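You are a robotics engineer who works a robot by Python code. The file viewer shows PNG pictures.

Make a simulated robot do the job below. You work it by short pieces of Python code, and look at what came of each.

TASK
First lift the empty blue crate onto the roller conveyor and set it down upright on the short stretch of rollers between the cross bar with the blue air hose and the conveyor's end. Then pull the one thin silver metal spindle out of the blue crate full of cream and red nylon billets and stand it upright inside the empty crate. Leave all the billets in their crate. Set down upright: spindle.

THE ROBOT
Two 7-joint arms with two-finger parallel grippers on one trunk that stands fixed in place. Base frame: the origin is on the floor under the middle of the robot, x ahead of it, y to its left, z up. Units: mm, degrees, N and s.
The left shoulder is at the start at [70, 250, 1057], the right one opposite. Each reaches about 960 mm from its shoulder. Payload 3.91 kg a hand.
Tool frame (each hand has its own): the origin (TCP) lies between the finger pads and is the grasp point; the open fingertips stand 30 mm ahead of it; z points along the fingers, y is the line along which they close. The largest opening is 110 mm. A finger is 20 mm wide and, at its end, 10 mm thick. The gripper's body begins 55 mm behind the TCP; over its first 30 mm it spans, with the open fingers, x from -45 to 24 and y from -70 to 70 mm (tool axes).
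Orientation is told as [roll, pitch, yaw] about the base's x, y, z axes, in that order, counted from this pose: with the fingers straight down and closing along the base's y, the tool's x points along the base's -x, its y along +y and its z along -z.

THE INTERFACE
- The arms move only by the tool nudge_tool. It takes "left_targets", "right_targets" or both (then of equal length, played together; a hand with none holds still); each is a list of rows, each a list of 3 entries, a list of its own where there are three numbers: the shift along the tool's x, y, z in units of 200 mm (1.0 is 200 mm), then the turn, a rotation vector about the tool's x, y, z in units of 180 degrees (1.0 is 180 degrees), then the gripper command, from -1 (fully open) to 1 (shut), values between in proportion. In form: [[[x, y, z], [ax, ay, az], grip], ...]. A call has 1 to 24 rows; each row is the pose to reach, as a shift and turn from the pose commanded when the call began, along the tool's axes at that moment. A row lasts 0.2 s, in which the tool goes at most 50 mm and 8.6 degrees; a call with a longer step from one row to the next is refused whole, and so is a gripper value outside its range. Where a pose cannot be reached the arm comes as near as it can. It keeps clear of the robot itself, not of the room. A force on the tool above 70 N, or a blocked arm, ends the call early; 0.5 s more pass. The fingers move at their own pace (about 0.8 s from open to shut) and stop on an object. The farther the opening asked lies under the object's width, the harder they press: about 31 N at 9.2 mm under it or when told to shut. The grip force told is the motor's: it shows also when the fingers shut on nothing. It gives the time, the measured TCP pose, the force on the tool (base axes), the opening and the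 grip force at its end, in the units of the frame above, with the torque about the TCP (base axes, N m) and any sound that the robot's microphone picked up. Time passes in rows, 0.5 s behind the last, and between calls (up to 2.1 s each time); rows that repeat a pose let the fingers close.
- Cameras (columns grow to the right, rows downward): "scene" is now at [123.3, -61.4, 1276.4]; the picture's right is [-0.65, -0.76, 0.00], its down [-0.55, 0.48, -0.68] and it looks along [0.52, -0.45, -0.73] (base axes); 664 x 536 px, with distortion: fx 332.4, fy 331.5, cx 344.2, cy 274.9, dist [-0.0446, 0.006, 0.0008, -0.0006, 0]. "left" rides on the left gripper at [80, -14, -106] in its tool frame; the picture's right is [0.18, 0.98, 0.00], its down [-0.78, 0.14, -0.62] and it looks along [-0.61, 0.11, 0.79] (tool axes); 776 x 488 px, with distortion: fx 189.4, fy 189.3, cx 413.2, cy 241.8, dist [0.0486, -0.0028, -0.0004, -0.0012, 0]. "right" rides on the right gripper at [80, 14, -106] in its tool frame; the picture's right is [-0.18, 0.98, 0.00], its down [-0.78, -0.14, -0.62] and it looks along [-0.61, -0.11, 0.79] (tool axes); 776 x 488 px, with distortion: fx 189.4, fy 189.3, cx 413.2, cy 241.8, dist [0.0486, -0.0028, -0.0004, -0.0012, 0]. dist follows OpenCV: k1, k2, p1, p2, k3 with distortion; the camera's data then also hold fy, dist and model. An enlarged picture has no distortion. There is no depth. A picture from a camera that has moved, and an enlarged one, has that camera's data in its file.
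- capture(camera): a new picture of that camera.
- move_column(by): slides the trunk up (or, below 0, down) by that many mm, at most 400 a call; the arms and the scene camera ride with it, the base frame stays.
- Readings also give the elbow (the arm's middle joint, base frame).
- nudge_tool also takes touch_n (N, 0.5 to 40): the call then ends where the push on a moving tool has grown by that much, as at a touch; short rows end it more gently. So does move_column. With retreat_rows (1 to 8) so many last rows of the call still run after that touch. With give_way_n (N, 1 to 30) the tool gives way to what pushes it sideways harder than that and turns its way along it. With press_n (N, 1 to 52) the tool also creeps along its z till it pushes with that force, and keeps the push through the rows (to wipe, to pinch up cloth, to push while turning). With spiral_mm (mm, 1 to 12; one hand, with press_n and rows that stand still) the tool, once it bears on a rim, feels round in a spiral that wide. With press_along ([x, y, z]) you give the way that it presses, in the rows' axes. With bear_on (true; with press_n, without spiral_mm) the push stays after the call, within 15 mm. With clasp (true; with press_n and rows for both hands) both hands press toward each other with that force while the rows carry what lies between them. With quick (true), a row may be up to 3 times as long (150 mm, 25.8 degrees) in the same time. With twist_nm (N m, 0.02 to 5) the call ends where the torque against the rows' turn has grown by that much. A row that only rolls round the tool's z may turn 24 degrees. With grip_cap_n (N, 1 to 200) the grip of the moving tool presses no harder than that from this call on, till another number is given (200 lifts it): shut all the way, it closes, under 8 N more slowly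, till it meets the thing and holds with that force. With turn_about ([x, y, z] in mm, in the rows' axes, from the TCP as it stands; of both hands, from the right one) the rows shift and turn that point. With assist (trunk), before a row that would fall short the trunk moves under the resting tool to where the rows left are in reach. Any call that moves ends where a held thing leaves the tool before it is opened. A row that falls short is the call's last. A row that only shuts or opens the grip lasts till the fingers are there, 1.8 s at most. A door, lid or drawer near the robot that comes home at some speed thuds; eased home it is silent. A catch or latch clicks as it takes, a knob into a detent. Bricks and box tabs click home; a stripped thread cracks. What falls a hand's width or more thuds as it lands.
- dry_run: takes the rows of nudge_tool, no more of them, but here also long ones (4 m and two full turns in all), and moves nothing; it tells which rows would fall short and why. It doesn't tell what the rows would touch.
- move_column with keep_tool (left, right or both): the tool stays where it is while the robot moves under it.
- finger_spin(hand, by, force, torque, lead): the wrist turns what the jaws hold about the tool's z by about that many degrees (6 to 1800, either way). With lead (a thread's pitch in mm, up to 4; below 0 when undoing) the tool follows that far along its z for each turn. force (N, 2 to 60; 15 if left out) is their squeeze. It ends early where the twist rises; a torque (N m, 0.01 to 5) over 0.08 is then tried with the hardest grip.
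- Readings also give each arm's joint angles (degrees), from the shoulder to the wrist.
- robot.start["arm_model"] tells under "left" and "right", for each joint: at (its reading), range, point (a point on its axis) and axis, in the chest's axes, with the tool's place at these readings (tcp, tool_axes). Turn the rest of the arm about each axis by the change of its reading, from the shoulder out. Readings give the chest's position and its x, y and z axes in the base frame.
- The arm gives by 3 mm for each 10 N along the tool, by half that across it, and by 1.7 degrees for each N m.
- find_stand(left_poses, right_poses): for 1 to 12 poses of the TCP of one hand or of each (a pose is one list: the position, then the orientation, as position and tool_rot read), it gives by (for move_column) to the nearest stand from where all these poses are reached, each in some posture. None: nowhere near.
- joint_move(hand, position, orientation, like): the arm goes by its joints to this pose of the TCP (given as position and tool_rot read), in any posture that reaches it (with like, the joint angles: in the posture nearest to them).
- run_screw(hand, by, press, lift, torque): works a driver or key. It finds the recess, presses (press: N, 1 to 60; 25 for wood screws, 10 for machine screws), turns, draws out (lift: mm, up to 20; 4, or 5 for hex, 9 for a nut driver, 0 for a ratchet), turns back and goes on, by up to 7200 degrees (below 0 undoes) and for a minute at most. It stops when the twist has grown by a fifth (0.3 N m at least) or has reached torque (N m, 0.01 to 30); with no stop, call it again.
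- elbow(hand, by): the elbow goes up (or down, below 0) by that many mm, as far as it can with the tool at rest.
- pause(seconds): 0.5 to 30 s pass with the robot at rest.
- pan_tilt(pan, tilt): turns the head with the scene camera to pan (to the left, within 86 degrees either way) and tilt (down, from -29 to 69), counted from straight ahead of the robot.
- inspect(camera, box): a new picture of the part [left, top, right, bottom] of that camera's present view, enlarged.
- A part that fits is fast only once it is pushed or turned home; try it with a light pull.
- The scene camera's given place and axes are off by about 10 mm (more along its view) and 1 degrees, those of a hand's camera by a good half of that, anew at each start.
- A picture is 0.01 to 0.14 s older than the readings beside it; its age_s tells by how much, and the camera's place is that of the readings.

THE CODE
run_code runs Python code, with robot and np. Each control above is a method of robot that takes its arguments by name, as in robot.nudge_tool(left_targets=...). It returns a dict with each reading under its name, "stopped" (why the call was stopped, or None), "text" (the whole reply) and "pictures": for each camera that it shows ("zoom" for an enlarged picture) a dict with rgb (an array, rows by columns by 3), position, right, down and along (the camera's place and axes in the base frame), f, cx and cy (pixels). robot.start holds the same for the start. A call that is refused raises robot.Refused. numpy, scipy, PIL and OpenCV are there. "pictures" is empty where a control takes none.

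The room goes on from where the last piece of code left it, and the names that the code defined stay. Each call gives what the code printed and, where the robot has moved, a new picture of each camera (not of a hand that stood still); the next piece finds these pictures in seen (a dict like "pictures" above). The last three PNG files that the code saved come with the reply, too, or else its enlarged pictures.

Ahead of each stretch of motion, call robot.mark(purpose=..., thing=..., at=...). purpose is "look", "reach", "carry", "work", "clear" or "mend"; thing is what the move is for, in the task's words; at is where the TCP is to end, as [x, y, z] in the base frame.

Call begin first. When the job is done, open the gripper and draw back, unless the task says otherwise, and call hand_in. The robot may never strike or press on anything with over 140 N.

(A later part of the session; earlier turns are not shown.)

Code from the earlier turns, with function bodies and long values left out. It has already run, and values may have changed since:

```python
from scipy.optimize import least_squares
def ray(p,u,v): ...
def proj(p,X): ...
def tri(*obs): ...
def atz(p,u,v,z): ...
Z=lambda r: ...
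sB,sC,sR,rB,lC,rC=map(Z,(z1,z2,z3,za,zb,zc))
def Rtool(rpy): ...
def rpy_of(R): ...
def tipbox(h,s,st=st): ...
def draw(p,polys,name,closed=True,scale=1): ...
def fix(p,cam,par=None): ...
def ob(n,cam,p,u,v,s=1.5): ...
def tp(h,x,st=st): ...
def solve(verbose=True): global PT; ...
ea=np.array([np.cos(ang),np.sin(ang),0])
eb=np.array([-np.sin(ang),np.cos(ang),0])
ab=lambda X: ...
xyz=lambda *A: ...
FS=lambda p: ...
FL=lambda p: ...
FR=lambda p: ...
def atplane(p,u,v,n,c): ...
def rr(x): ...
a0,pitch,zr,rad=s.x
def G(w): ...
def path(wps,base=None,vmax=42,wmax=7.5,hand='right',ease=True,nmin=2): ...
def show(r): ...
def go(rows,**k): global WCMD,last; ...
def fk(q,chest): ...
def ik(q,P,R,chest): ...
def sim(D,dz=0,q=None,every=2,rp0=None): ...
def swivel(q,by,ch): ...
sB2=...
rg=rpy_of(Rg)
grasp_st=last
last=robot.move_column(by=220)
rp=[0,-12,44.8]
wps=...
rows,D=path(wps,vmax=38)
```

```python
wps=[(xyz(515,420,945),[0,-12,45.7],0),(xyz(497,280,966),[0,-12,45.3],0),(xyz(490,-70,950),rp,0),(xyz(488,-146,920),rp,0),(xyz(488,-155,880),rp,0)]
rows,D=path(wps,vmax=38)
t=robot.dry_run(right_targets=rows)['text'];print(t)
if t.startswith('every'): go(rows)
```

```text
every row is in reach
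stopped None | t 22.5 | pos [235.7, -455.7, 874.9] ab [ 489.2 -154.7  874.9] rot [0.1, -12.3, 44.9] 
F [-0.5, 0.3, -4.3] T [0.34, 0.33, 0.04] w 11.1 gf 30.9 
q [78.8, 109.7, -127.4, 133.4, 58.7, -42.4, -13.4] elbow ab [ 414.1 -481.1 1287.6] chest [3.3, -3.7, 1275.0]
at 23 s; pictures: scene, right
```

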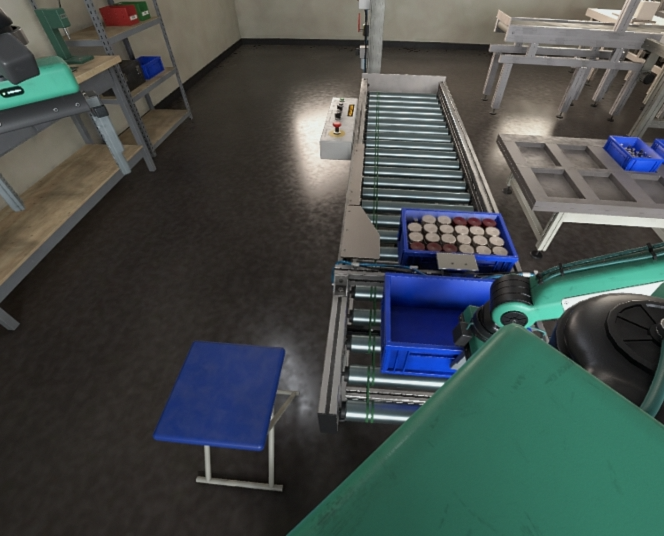

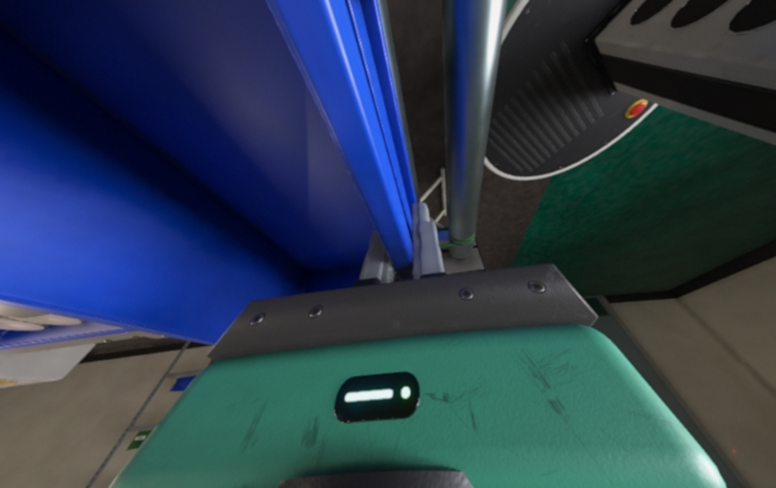

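```python
sB3=Z(robot.inspect(camera='scene',box=[398,185,518,282]))
sR3=Z(robot.inspect(camera='scene',box=[310,250,540,436]))
sB3b=Z(robot.inspect(camera='scene',box=[392,200,452,248]))
hov=last
def crate_box(st):
    T0R=Rtool(grasp_st['right_tool_rot']);T0p=np.array(grasp_st['right_position'])
    top=np.array([xyz(724,651,580),xyz(730,344,580),xyz(529.5,340.5,580),xyz(523.5,647.5,580)])
    f=lambda X:(X-T0p)@T0R@Rtool(st['right_tool_rot']).T+st['right_position']
    return [f(top),f(top-[0,0,119])]
print(ab(crate_box(last)[1]))
draw(FS(sR3),crate_box(last)+[np.array([xyz(a0-i*pitch,75,750),xyz(a0-i*pitch,-361,750)]) for i in range(5)],'a.png',scale=1.5)
draw(FS(sB3),[PT[n][None] for n in PT if n[0] in'Bp']+[xyz(967.6,-99,855)[None]],'b.png',scale=1.5)
draw(FS(sB3b),[],'c.png')
```

```text
[[ 683.7    0.3  782. ]
 [ 684.5 -306.8  779.9]
 [ 484.  -306.9  780.6]
 [ 483.1    0.1  782.7]]
at 23 s; pictures: a.png, b.png, c.png
```

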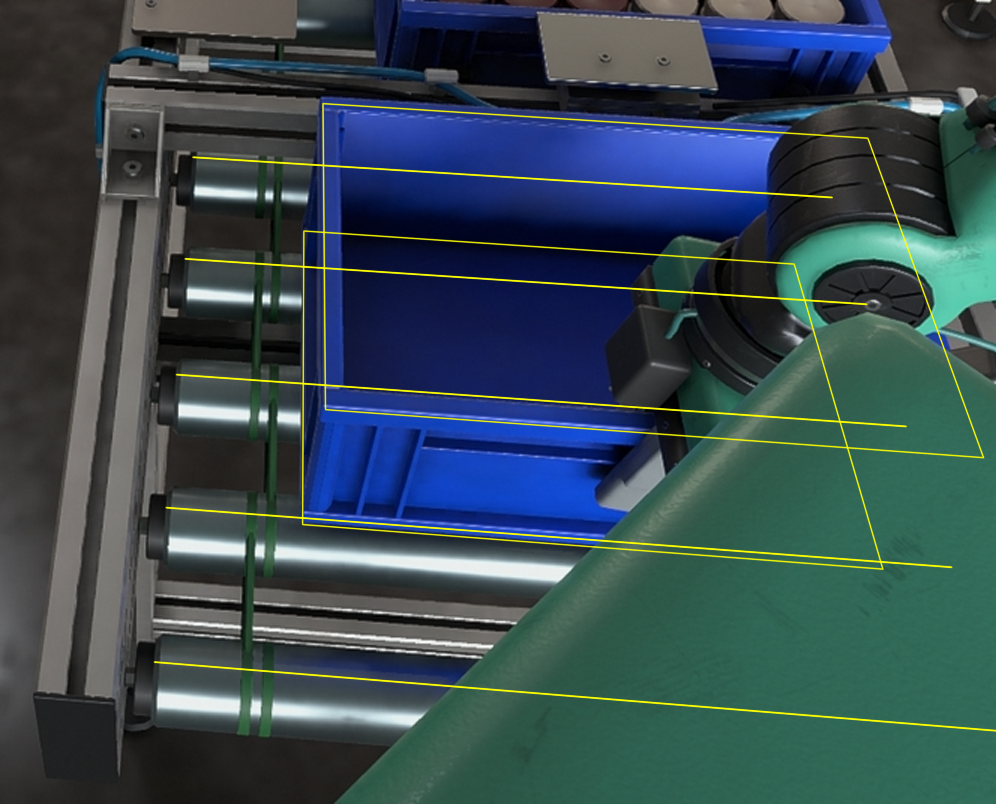

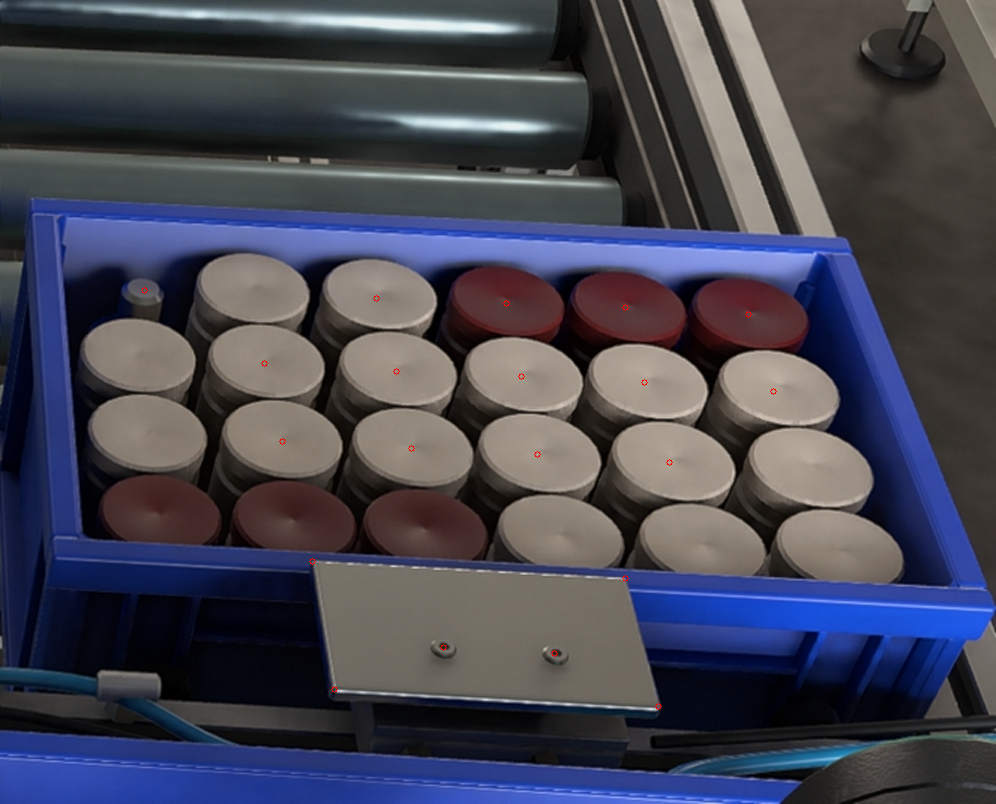

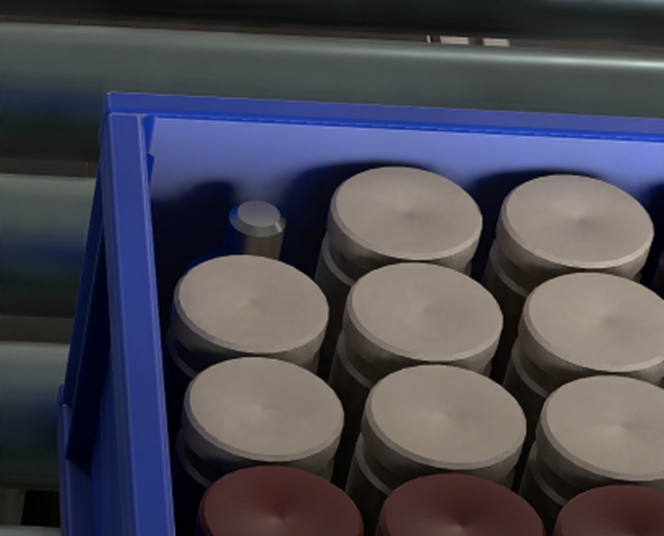

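```python
last=robot.move_column(by=-37,touch_n=4);show(last);print(last['text'][:200])
```

```text
stopped the force on the tool changed by as much as was asked; the commanded pose is now the measured one | t 25.8 | pos [233.3, -455.3, 840.3] ab [ 487.2 -156.1  840.3] rot [-0.1, -12.1, 45.0] 
F [-0.4, 0.7, -4.1] T [-0.11, 0.34, -0.01] w 11.1 gf 31.1 
q [77.6, 109.8, -126.1, 133.9, 58.6, -42.4, -13.0] elbow ab [ 414.8 -484.6 1251.6] chest [3.5, -2.4, 1238.1]
clock: 25.8
left_position: [614.8, -27.9, 1263.4]
left_tool_rot: [0.0, 0.0, 0.1]
left_contact_force: [-0.1, 0.3, -0.1]
left_ft_torque: [0.0, 0.03, -0.04]
left_gripper_width: 110.0
left_gripper_force:
at 26 s; pictures: scene, right, left
```

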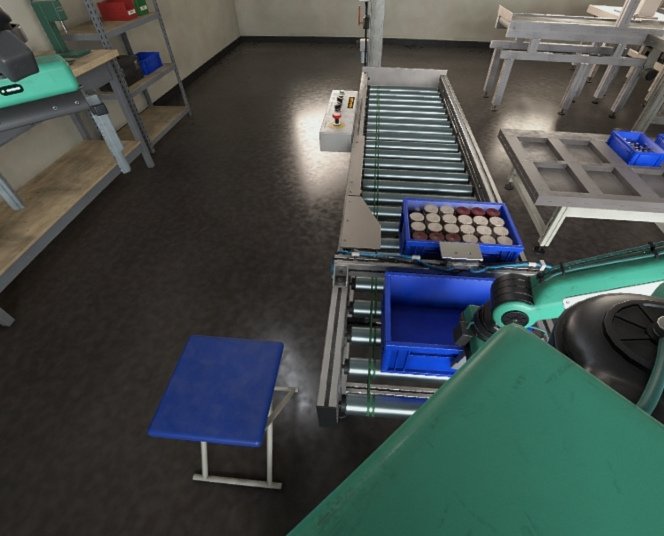

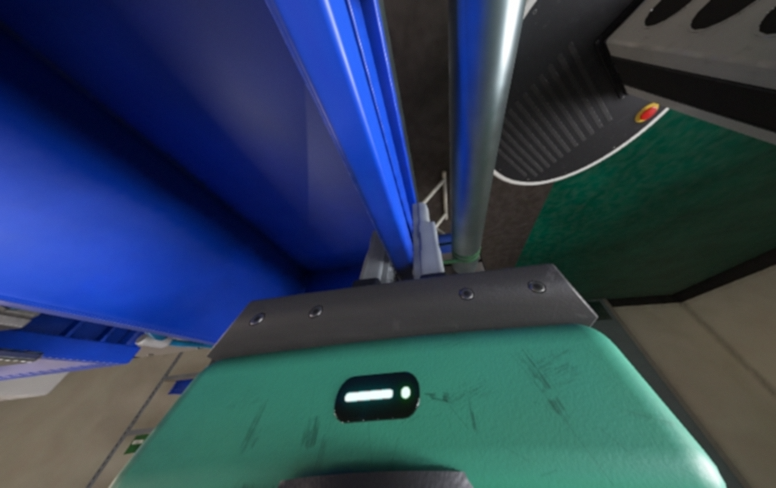

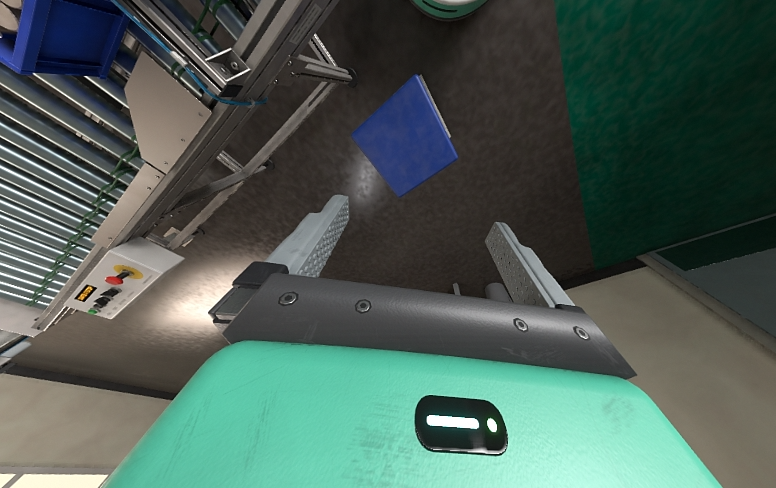

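```python
P=np.array(last['right_position'])
rows,D=path([(P-[0,0,2],last['right_tool_rot'],0)])
go(rows+[rows[-1]]*2)
pp=FS(sB3b)
for n,(u,v) in dict(B42=(406,211),B31=(251,300),B32=(424,309),B21=(263,406),B43=(576,219)).items(): print(n,ab(atz(pp,u,v,859.5)))
print('dia',np.linalg.norm(atz(pp,328,216,858)-atz(pp,483,219,858)),np.linalg.norm(atz(pp,229,219,854)-atz(pp,286,221,854)))
for z in (852,855,859): print('sp',ab(atz(pp,258,214,z)))
print('sp tri',ab(tri((pp,258,214),(FS(sB2),204,204),(FR(rB),396,387))[0]))
print('corner',ab(tri((pp,107,93),(FS(sB2),109,134))[0]))
for z in (866,868): print('rim',[ab(atz(pp,u,v,z)) for u,v in((107,93),(140,113),(600,131),(172,500),(128,500))])
```

```text
stopped None | t 26.6 | pos [233.2, -455.2, 840.2] ab [ 487.  -156.1  840.2] rot [-0.1, -12.2, 45.0] 
F [0.1, -0.6, -0.4] T [0.45, 0.07, 0.06] w 11.1 gf 30.9 
q [77.5, 109.9, -126.1, 133.9, 58.4, -42.3, -12.9] elbow ab [ 414.8 -484.6 1251.6] chest [3.4, -2.1, 1238.2]
B42 [ 967.3 -138.9  859.5]
B31 [924.1 -93.  859.5]
B32 [ 924.2 -139.8  859.5]
B21 [879.9 -93.3 859.5]
B43 [ 967.7 -186.   859.5]
dia 43.338165109762926 15.988536456239284
sp [972.3 -99.2 852. ]
sp [968.4 -98.5 855. ]
sp [963.1 -97.5 859. ]
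sp tri [969.5 -99.2 854.1]
corner [1001.   -55.2  870.1]
rim [array([1006.8,  -56.1,  866. ]), array([997.9, -65.2, 866. ]), array([1000.5, -195.4,  866. ]), array([833.3, -66.1, 866. ]), array([832.4, -54.9, 866. ])]
rim [array([1004. ,  -55.8,  868. ]), array([995.2, -64.8, 868. ]), array([ 997.7, -194.6,  868. ]), array([831. , -65.7, 868. ]), array([830.1, -54.6, 868. ])]
at 27 s; pictures: scene
```

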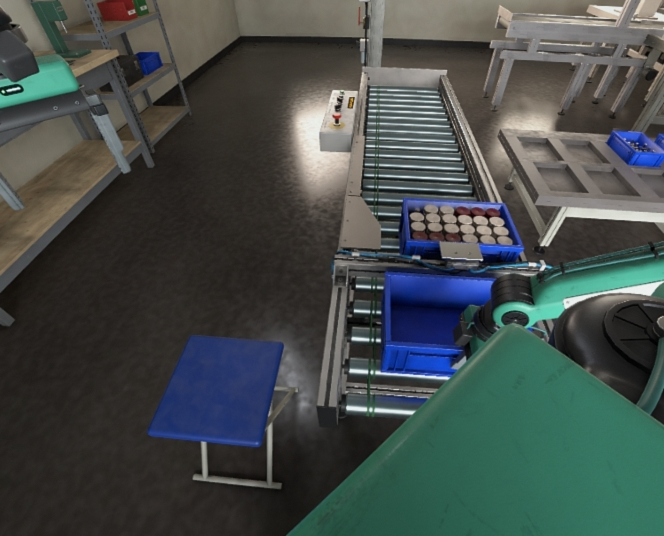

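```python
P=np.array(last['right_position']);r_=last['right_tool_rot']
robot.mark(purpose='clear',thing='empty blue crate',at=list(map(float,P+[0,0,85])))
WCMD=36
rows,D=path([(P+[0,0,85],r_,36)],vmax=32)
rows=[[[0,0,0],[0,0,0],G(36)]]+rows
go(rows)
```

```text
stopped None | t 29.5 | pos [232.8, -454.5, 921.2] ab [ 486.3 -155.9  921.2] rot [0.0, -12.1, 44.9] 
F [-0.2, 0.4, 0.9] T [0.02, 0.0, 0.0] w 35.9 gf 0.0 
q [76.8, 119.3, -110.7, 141.1, 72.7, -53.6, -22.0] elbow ab [ 354.7 -505.5 1271.8] chest [3.2, -1.9, 1238.3]
at 29 s; pictures: scene, right
```

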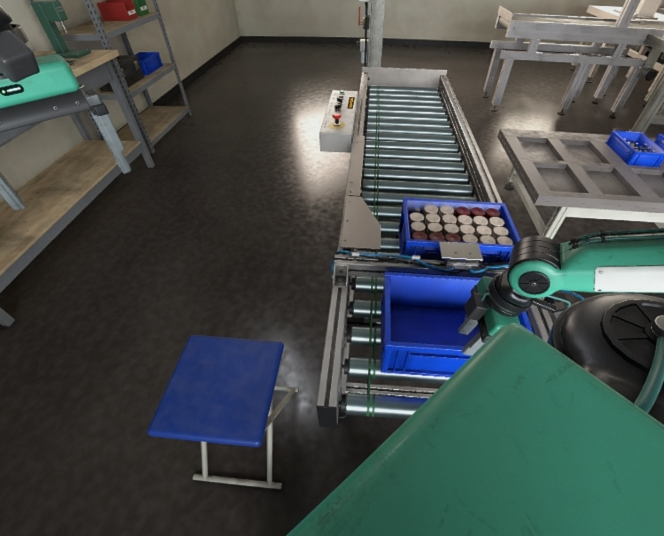

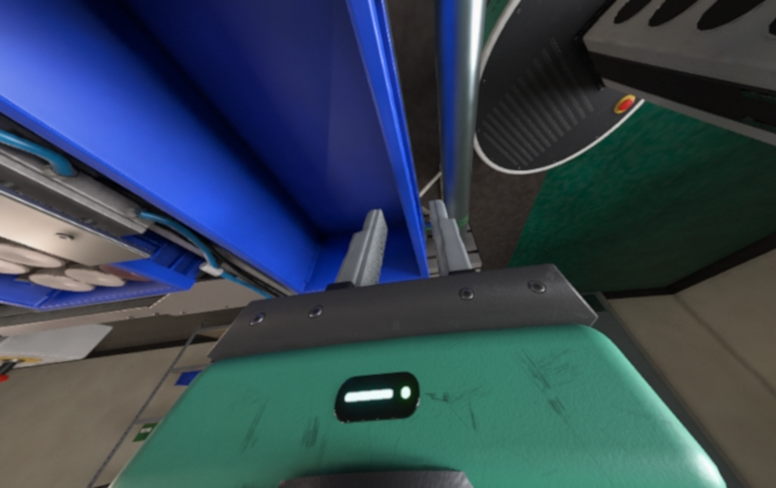

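```python
robot.mark(purpose='reach',thing='thin silver metal spindle',at=list(map(float,xyz(969,-99,868))))
wps=[(xyz(700,-130,1000),[0,-6,45],30),(xyz(965,-99,1040),[0,0,45],26)]
rows,D=path(wps);sim(D,every=4)
t=robot.dry_run(right_targets=rows)['text'];print(t)
if t.startswith('every'):
    go(rows);stA=last
    rS1=Z(robot.inspect(camera='right',box=[320,90,480,210]))
    draw(FR(rS1),[xyz(969,-99,854)[None],xyz(967.3,-138.9,859.5)[None],xyz(924.1,-93,859.5)[None]]+[PT[n][None] for n in PT if n[0]=='B'],'a.png',scale=1.5)
```

```text
[ 501.2 -154.1  928.3] elb [ 366.7 -501.  1269.2] [  77.4  117.5 -108.6  138.9   75.3  -55.5  -22.7] 0.1
[ 647.4 -136.3  986.1] elb [ 445.1 -462.3 1248.4] [ 82.3 104.8 -94.3 118.7  90.  -72.4 -31.8] 0.1
[ 808.9 -117.1 1021.9] elb [ 537.3 -379.2 1235.8] [ 85.5  86.9 -89.3  87.6  92.3 -83.9 -44.5] 0.1
[ 952.6 -100.4 1039.4] elb [ 609.7 -241.6 1233.6] [ 88.3  64.5 -88.6  44.8  89.8 -89.3 -64.8] 0.1
[ 965.  -99. 1040.] elb [ 615.2 -221.2 1233.8] [ 88.5  61.5 -88.7  38.8  89.6 -89.4 -67.8] 0.1
every row is in reach
stopped None | t 33.2 | pos [612.0, -751.5, 1043.3] ab [ 964.3  -97.  1043.3] rot [0.0, 0.1, 44.9] 
F [-0.3, 0.4, 1.0] T [0.0, -0.01, -0.01] w 27.0 gf 0.0 
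q [89.0, 63.1, -87.7, 41.8, 88.7, -90.3, -66.2] elbow ab [ 614.5 -231.4 1232.9] chest [6.0, -2.8, 1236.3]
at 33 s; pictures: scene, right, a.png
```

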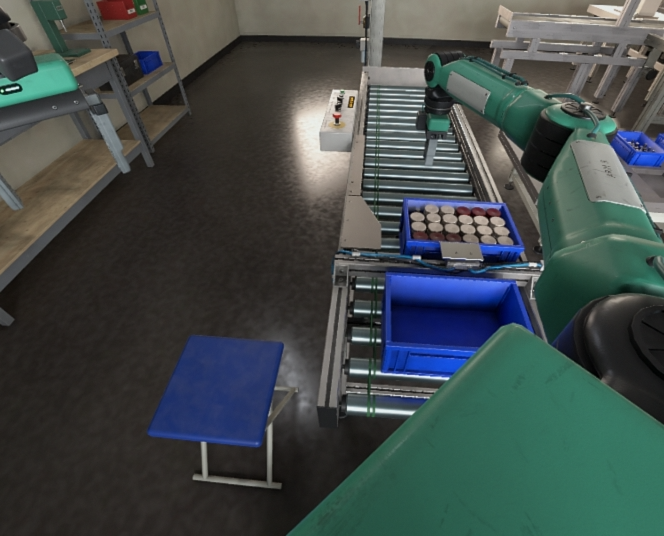

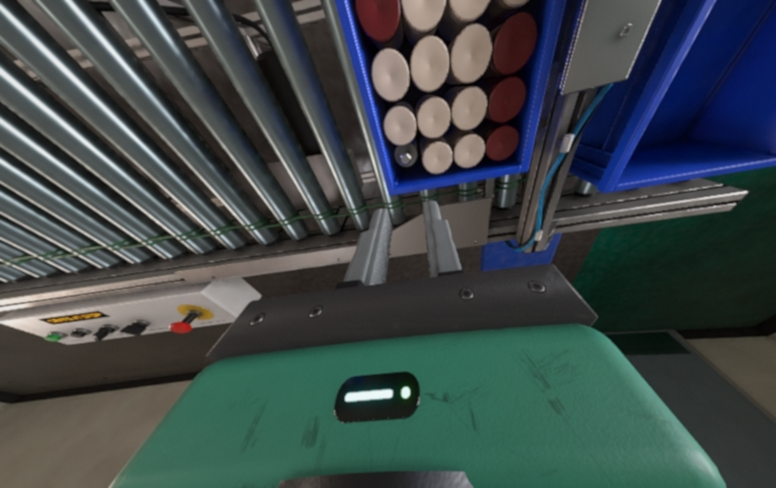

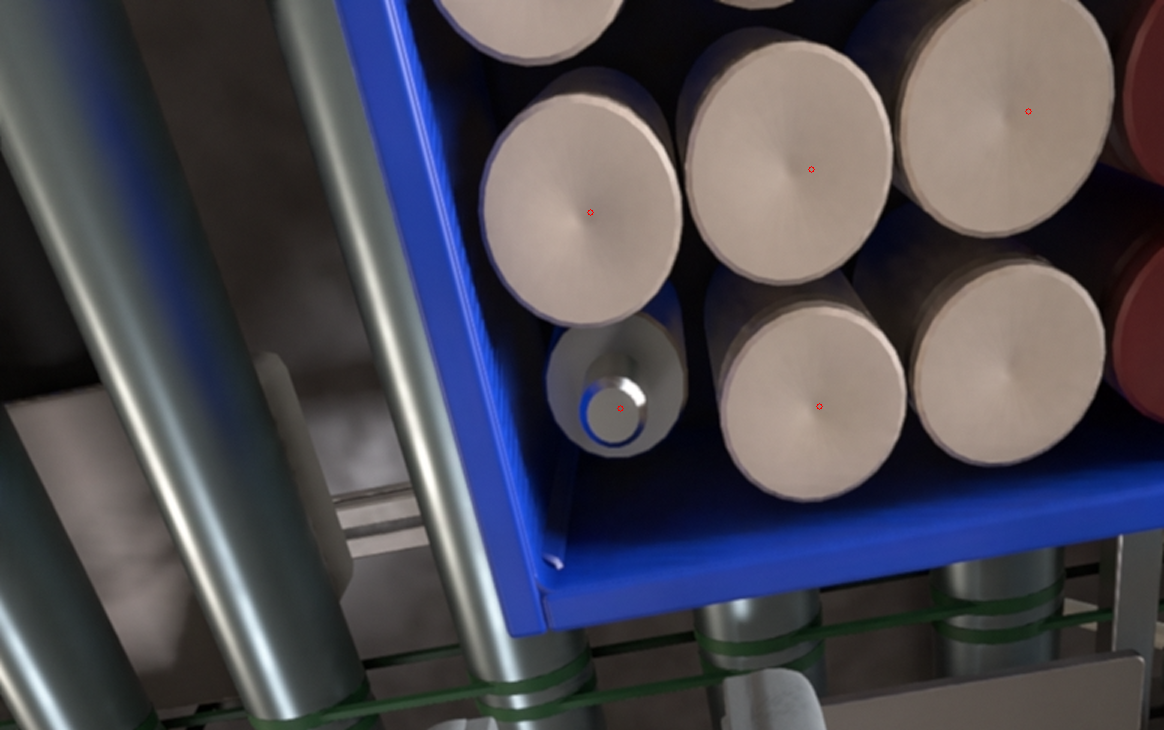

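```python
sE=Z(robot.inspect(camera='scene',box=[360,250,550,403]))
last=robot.move_column(by=-128);show(last);stB=last
rS2=Z(robot.inspect(camera='right',box=[330,110,500,250]))
draw(FR(rS2),[xyz(970.5,-98.5,854)[None],tipbox('right',1,last),tipbox('right',-1,last)],'a.png',scale=1.5)
sS2=Z(robot.inspect(camera='scene',box=[390,115,490,195]))
draw(FS(sS2),[xyz(970.5,-98.5,854)[None],tipbox('right',1,last),tipbox('right',-1,last)],'b.png',scale=1.5)
draw(sE,[],'c.png')
```

```text
stopped None | t 35.3 | pos [610.4, -752.6, 917.0] ab [964.  -98.9 917. ] rot [0.0, 0.0, 44.9] 
F [0.0, -0.6, 0.0] T [0.01, 0.02, 0.01] w 27.0 gf 0.1 
q [89.2, 63.1, -88.2, 41.9, 89.0, -90.1, -66.1] elbow ab [ 614.4 -232.3 1108.3] chest [3.8, -2.4, 1109.1]
at 35 s; pictures: scene, right, left, a.png, b.png, c.png
```

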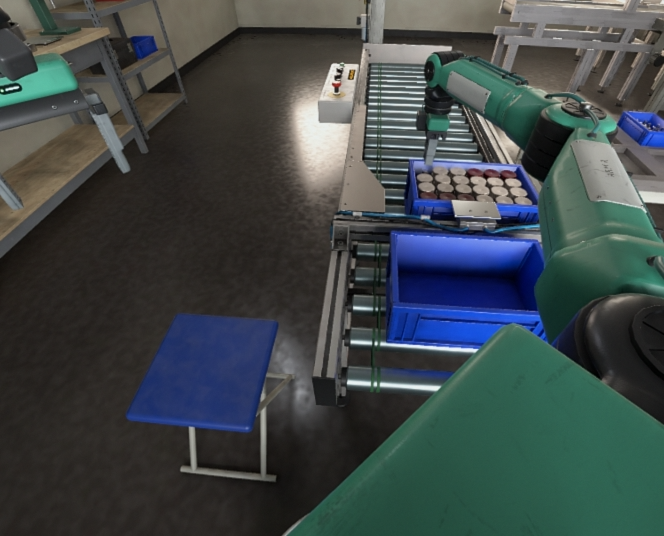

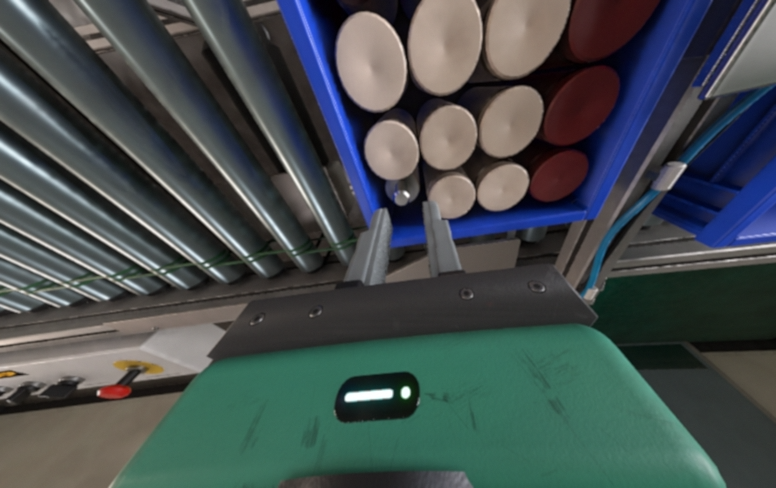

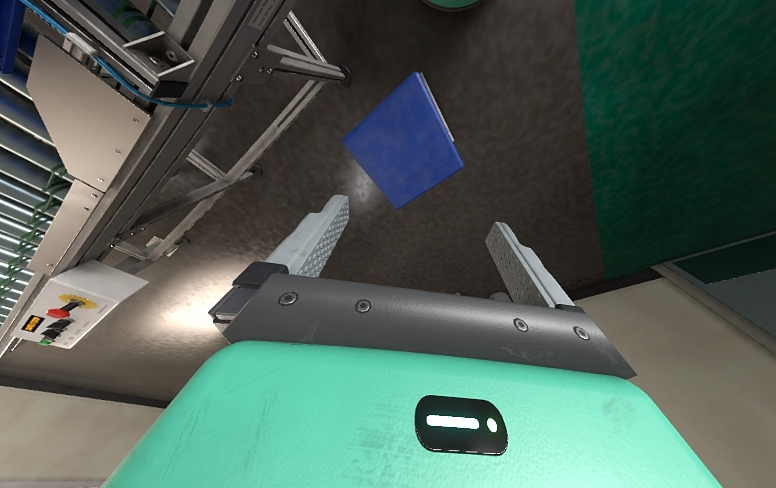

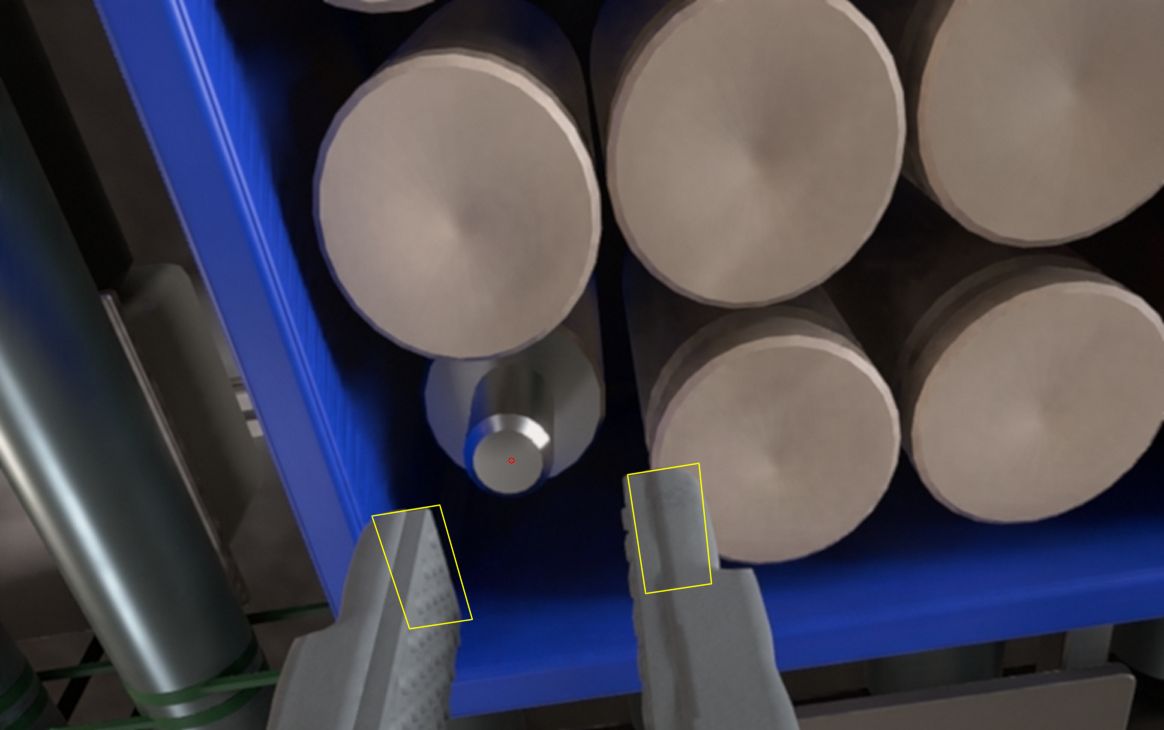

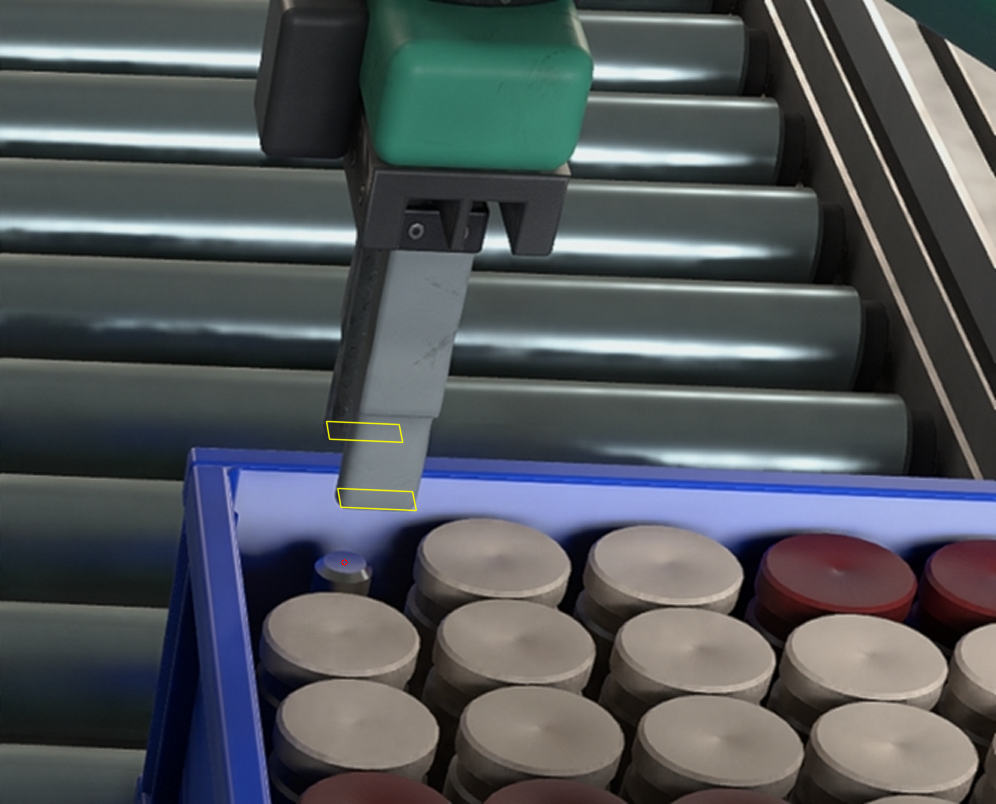

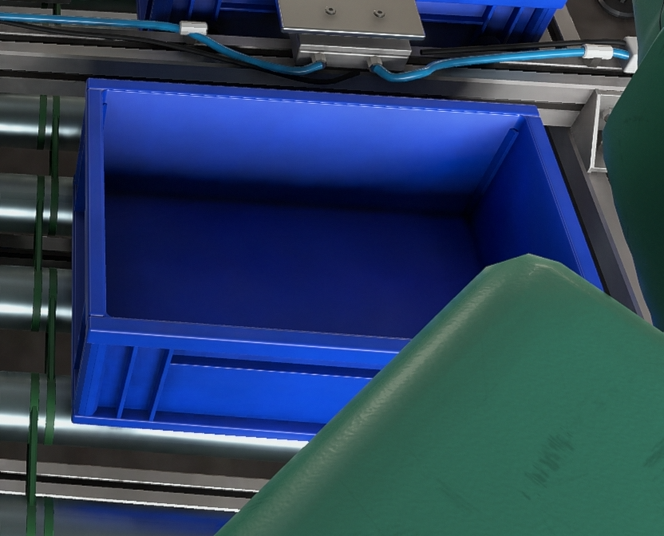

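```python
q=lambda u,v:((u+.5)/1.5-.5,(v+.5)/1.5-.5)
h1,h2,s2_=FR(rS1),FR(rS2),FS(sS2)
def T3(*o):
    X,e=tri(*o);return ab(X),e
print('stem',T3((h1,*q(613,414)),(h2,*q(508,461)),(s2_,*q(343,563))),T3((h2,*q(508,461)),(s2_,*q(343,563))))
print('B31',T3((h1,*q(812,408)),(h2,*q(768,461)),(s2_,*q(340,637))))
print('B42',T3((h1,*q(583,216)),(h2,*q(458,222)),(s2_,*q(493,559))))
print('rim corner',T3((h1,*q(513,637)),(s2_,*q(191,448))))
def circ(p,uvs,z):
    X=np.array([ab(atz(p,*q(*uv),z))[:2] for uv in uvs])
    s=least_squares(lambda x:np.linalg.norm(X-x[:2],axis=1)-x[2],np.r_[X.mean(0),15]);return s.x
print('B31 circle',circ(h2,[(651,455),(775,335),(899,440),(760,562),(700,357),(860,355)],858),circ(h1,[(720,405),(812,301),(906,395),(808,502)],858))
print('stem circle',circ(h2,[(465,455),(510,414),(552,447),(510,495)],852),circ(h1,[(580,412),(615,377),(647,408),(612,446)],852))
for z in (835,825,815): print('body',z,circ(h2,[(425,400),(440,445),(603,395),(585,447),(570,335),(433,365)],z),circ(h1,[(546,380),(612,457),(687,380),(655,317),(560,335),(665,435)],z))
for z in(867,869): print('wall',[ab(atz(h2,*q(*uv),z)) for uv in((185,10),(275,275),(358,535),(172,10),(350,535),(335,615))],[ab(atz(h1,*q(*uv),z)) for uv in((432,190),(505,470),(533,570))])
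P=np.array(last['right_position']);Pa=ab(P)
print('step',ab(atplane(h2,*q(752,570),eb,Pa[1]-10))-Pa,ab(atplane(h2,*q(719,567),eb,Pa[1]-10))-Pa,ab(atplane(h2,*q(295,638),eb,Pa[1]-10))-Pa,ab(atplane(h2,*q(338,622),eb,Pa[1]-10))-Pa,ab(atplane(s2_,*q(400,415),ea,Pa[0]-28))-Pa)
print('tips',[ab(atz(h2,*q(*uv),P[2]-30))-Pa for uv in((431,506),(460,620),(624,477),(640,597))])
print('empty crate',[ab(atz(FS(sE),u,v,868)) for u,v in((88,79),(536,107),(89,331))])
```

```text
stem (array([971. , -98.1, 853.5]), array([0.4, 0.3, 0.2])) (array([971.2, -98.3, 853.4]), array([0., 0.]))
B31 (array([926.2, -92.5, 857. ]), array([0.6, 0.9, 0.6]))
B42 (array([ 969.4, -138.6,  857.8]), array([0.5, 0.4, 0.4]))
rim corner (array([1003.8,  -55. ,  868.9]), array([0.2, 0.2]))
B31 circle [926.3 -93.6  20.9] [925.5 -92.8  21.3]
stem circle [971.  -98.6   7.7] [970.7 -97.8   7.7]
body 835 [ 970.3 -101.    16.4] [970.  -99.8  17.1]
body 825 [971.5 -97.   17.3] [970.6 -97.5  17.7]
body 815 [972.7 -93.   18.3] [971.3 -95.1  18.2]
wall [array([ 995.7, -170. ,  867. ]), array([ 995.8, -138.2,  867. ]), array([996.9, -95.7, 867. ]), array([ 997.3, -170.3,  867. ]), array([998.2, -96. , 867. ]), array([1005.7,  -80.9,  867. ])] [array([ 997. , -148.7,  867. ]), array([996.2, -93.6, 867. ]), array([995.4, -69.8, 867. ])]
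wall [array([ 995.1, -170.1,  869. ]), array([ 995.2, -138.7,  869. ]), array([996.2, -96.8, 869. ]), array([ 996.6, -170.3,  869. ]), array([997.5, -97. , 869. ]), array([1004.9,  -82.1,  869. ])] [array([ 996.7, -148.9,  869. ]), array([995.9, -94.1, 869. ]), array([995.1, -70.5, 869. ])]
step [-26.6 -10.   -0.9] [-23.  -10.   -2.6] [ 28.7 -10.   -1. ] [ 23.6 -10.   -3.2] [-28.    0.3  -1.2]
tips [array([ 14.7, -10. , -30. ]), array([ 15.3,   9.9, -30. ]), array([-13. ,  -9.7, -30. ]), array([-12.6,  10.6, -30. ])]
empty crate [array([684.3,   0.6, 868. ]), array([ 683.7, -308.5,  868. ]), array([481.6,   1. , 868. ])]
at 35 s; pictures: none, as the robot has not moved
```

```python
robot.mark(purpose='reach',thing='thin silver metal spindle',at=list(map(float,xyz(970.3,-98.3,871))))
rows,D=path([(xyz(970.3,-98.3,902),[0,0,44.9],21.2)],vmax=14)
for r in rows:r[2]=G(21.2)
go(rows)
def chk():
    global rS3
    rS3=Z(robot.inspect(camera='right',box=[345,160,475,260]))
    c=lambda a,b,z,r:np.array([xyz(a+r*np.cos(t),b+r*np.sin(t),z) for t in np.linspace(0,6.283,40)])
    P=np.array(last['right_position'])
    draw(FR(rS3),[c(971,-98.3,851.8,7.8),c(926.2,-93.3,857,21.2),np.array([xyz(996,-140,868),xyz(996,-70,868)])]+[tipbox('right',s,last)+0.8*ea+[0,0,853.5-(P[2]-30)] for s in(1,-1)],'a.png',scale=1.5)
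chk()
```

```text
stopped None | t 36.4 | pos [615.3, -755.9, 899.4] ab [969.8 -97.7 899.4] rot [0.1, 0.0, 44.9] 
F [0.3, -0.2, 0.3] T [0.0, -0.02, -0.03] w 21.1 gf 0.0 
q [87.5, 61.4, -87.8, 38.4, 89.3, -88.8, -67.9] elbow ab [ 616.  -221.  1103.9] chest [4.1, -2.5, 1109.0]
at 36 s; pictures: scene, right, a.png
```

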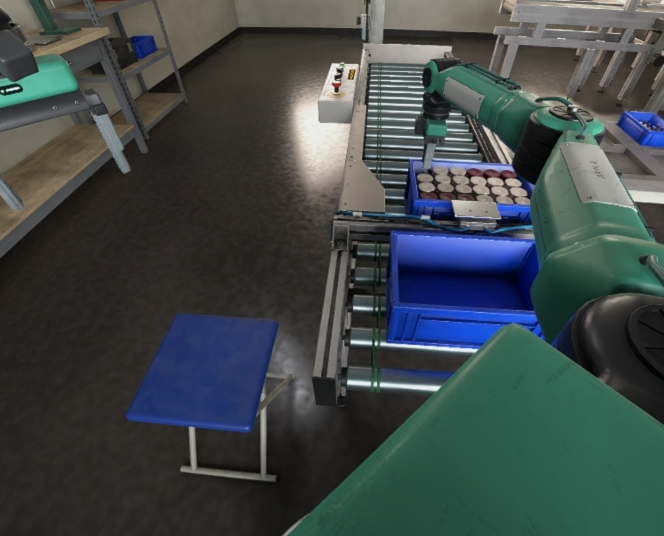

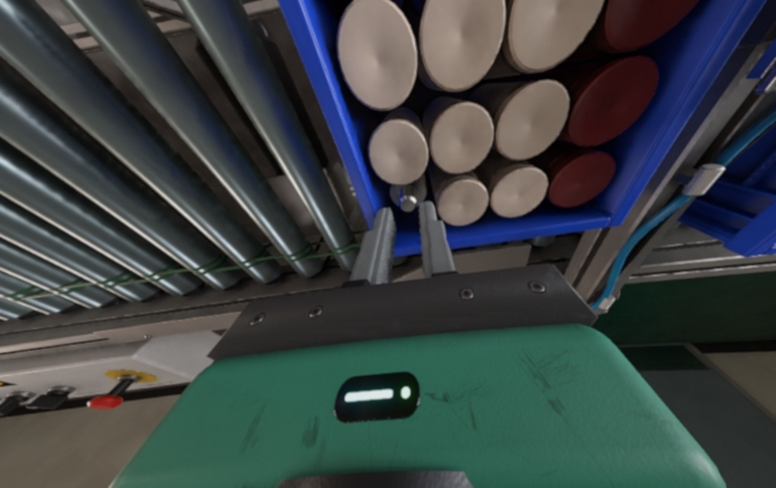

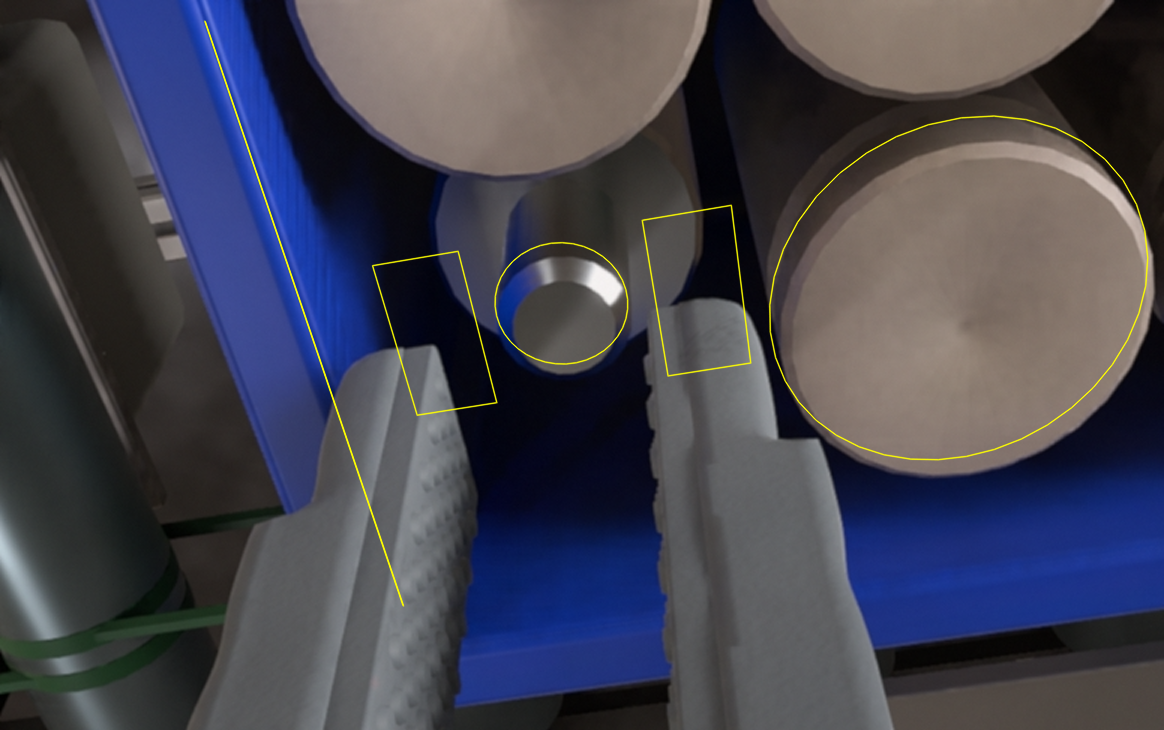

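```python
rows,D=path([(xyz(969.8,-96.9,870),[0,0,44.9],21.2)],vmax=6)
go(rows,touch_n=3.5)
chk()
sS3=Z(robot.inspect(camera='scene',box=[390,125,490,205]));draw(sS3,[],'b.png')
```

```text
stopped None | t 38.2 | pos [616.6, -756.2, 871.0] ab [970.9 -97.  871. ] rot [0.0, 0.0, 44.9] 
F [0.2, 0.3, 0.5] T [-0.01, -0.02, -0.01] w 21.1 gf 0.3 
q [84.0, 61.0, -87.0, 37.9, 90.0, -86.1, -68.1] elbow ab [ 615.5 -218.3 1087.1] chest [4.1, -2.4, 1109.0]
at 38 s; pictures: scene, right, a.png, b.png
```

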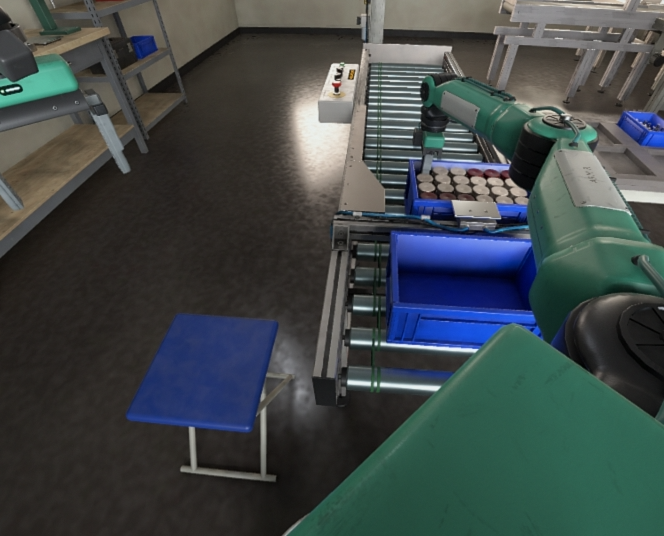

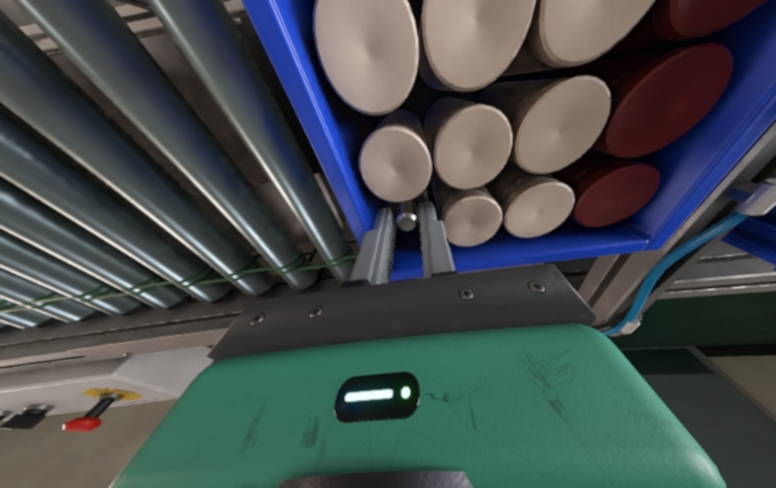

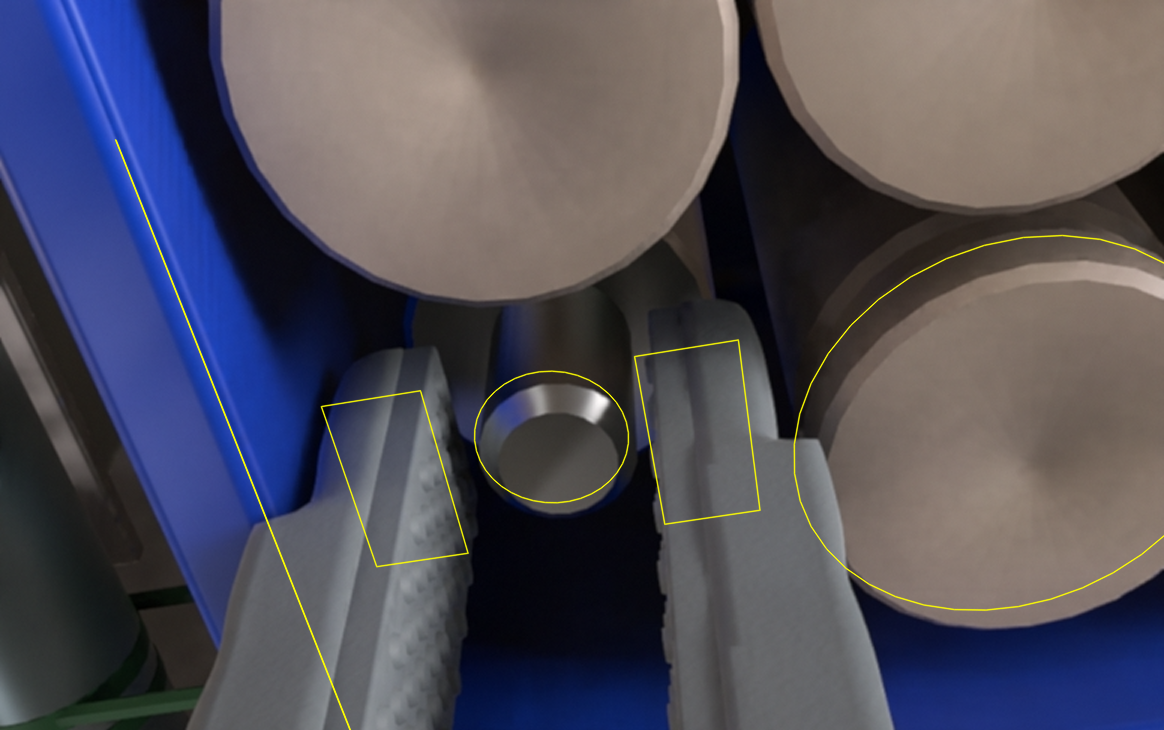

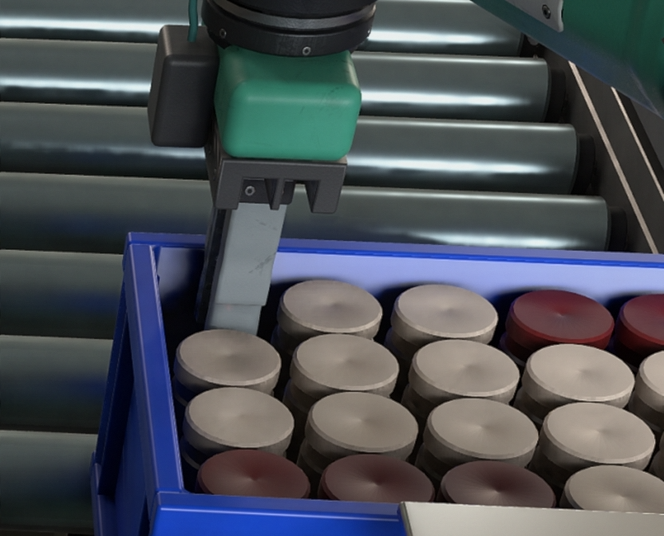

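```python
rows,D=path([(xyz(970.3,-97,864),[0,0,44.9],17.8)],vmax=5)
for r in rows:r[2]=G(17.8)
go(rows,touch_n=3.5)
if np.linalg.norm(last['right_contact_force'])<4:
    go([[[0,0,0],[0,0,0],1.0]])
sp_st=last
chk()
```

```text
stopped stopped in row 3 (right hand): the force on the tool changed by as much as was asked; the commanded pose now lies on the row's line, as far along as the tool got | t 39.3 | pos [616.3, -755.5, 870.1] ab [970.2 -96.7 870.1] rot [-0.3, -0.1, 44.9] 
F [-1.2, 1.6, -0.5] T [0.03, -0.01, 0.02] w 17.7 gf 0.1 
q [83.8, 61.4, -86.8, 38.6, 89.8, -85.7, -67.7] elbow ab [ 614.6 -219.3 1089.8] chest [4.1, -2.4, 1108.9]
stopped None | t 39.8 | pos [616.3, -755.6, 870.4] ab [970.3 -96.8 870.4] rot [-0.2, -0.1, 44.9] 
F [-0.2, 0.7, -0.6] T [-0.01, 0.05, 0.0] w 15.2 gf 31.3 
q [83.8, 61.3, -86.8, 38.5, 89.8, -85.8, -67.8] elbow ab [ 614.6 -219.3 1089.8] chest [4.2, -2.5, 1109.0]
at 40 s; pictures: scene, right, a.png
```

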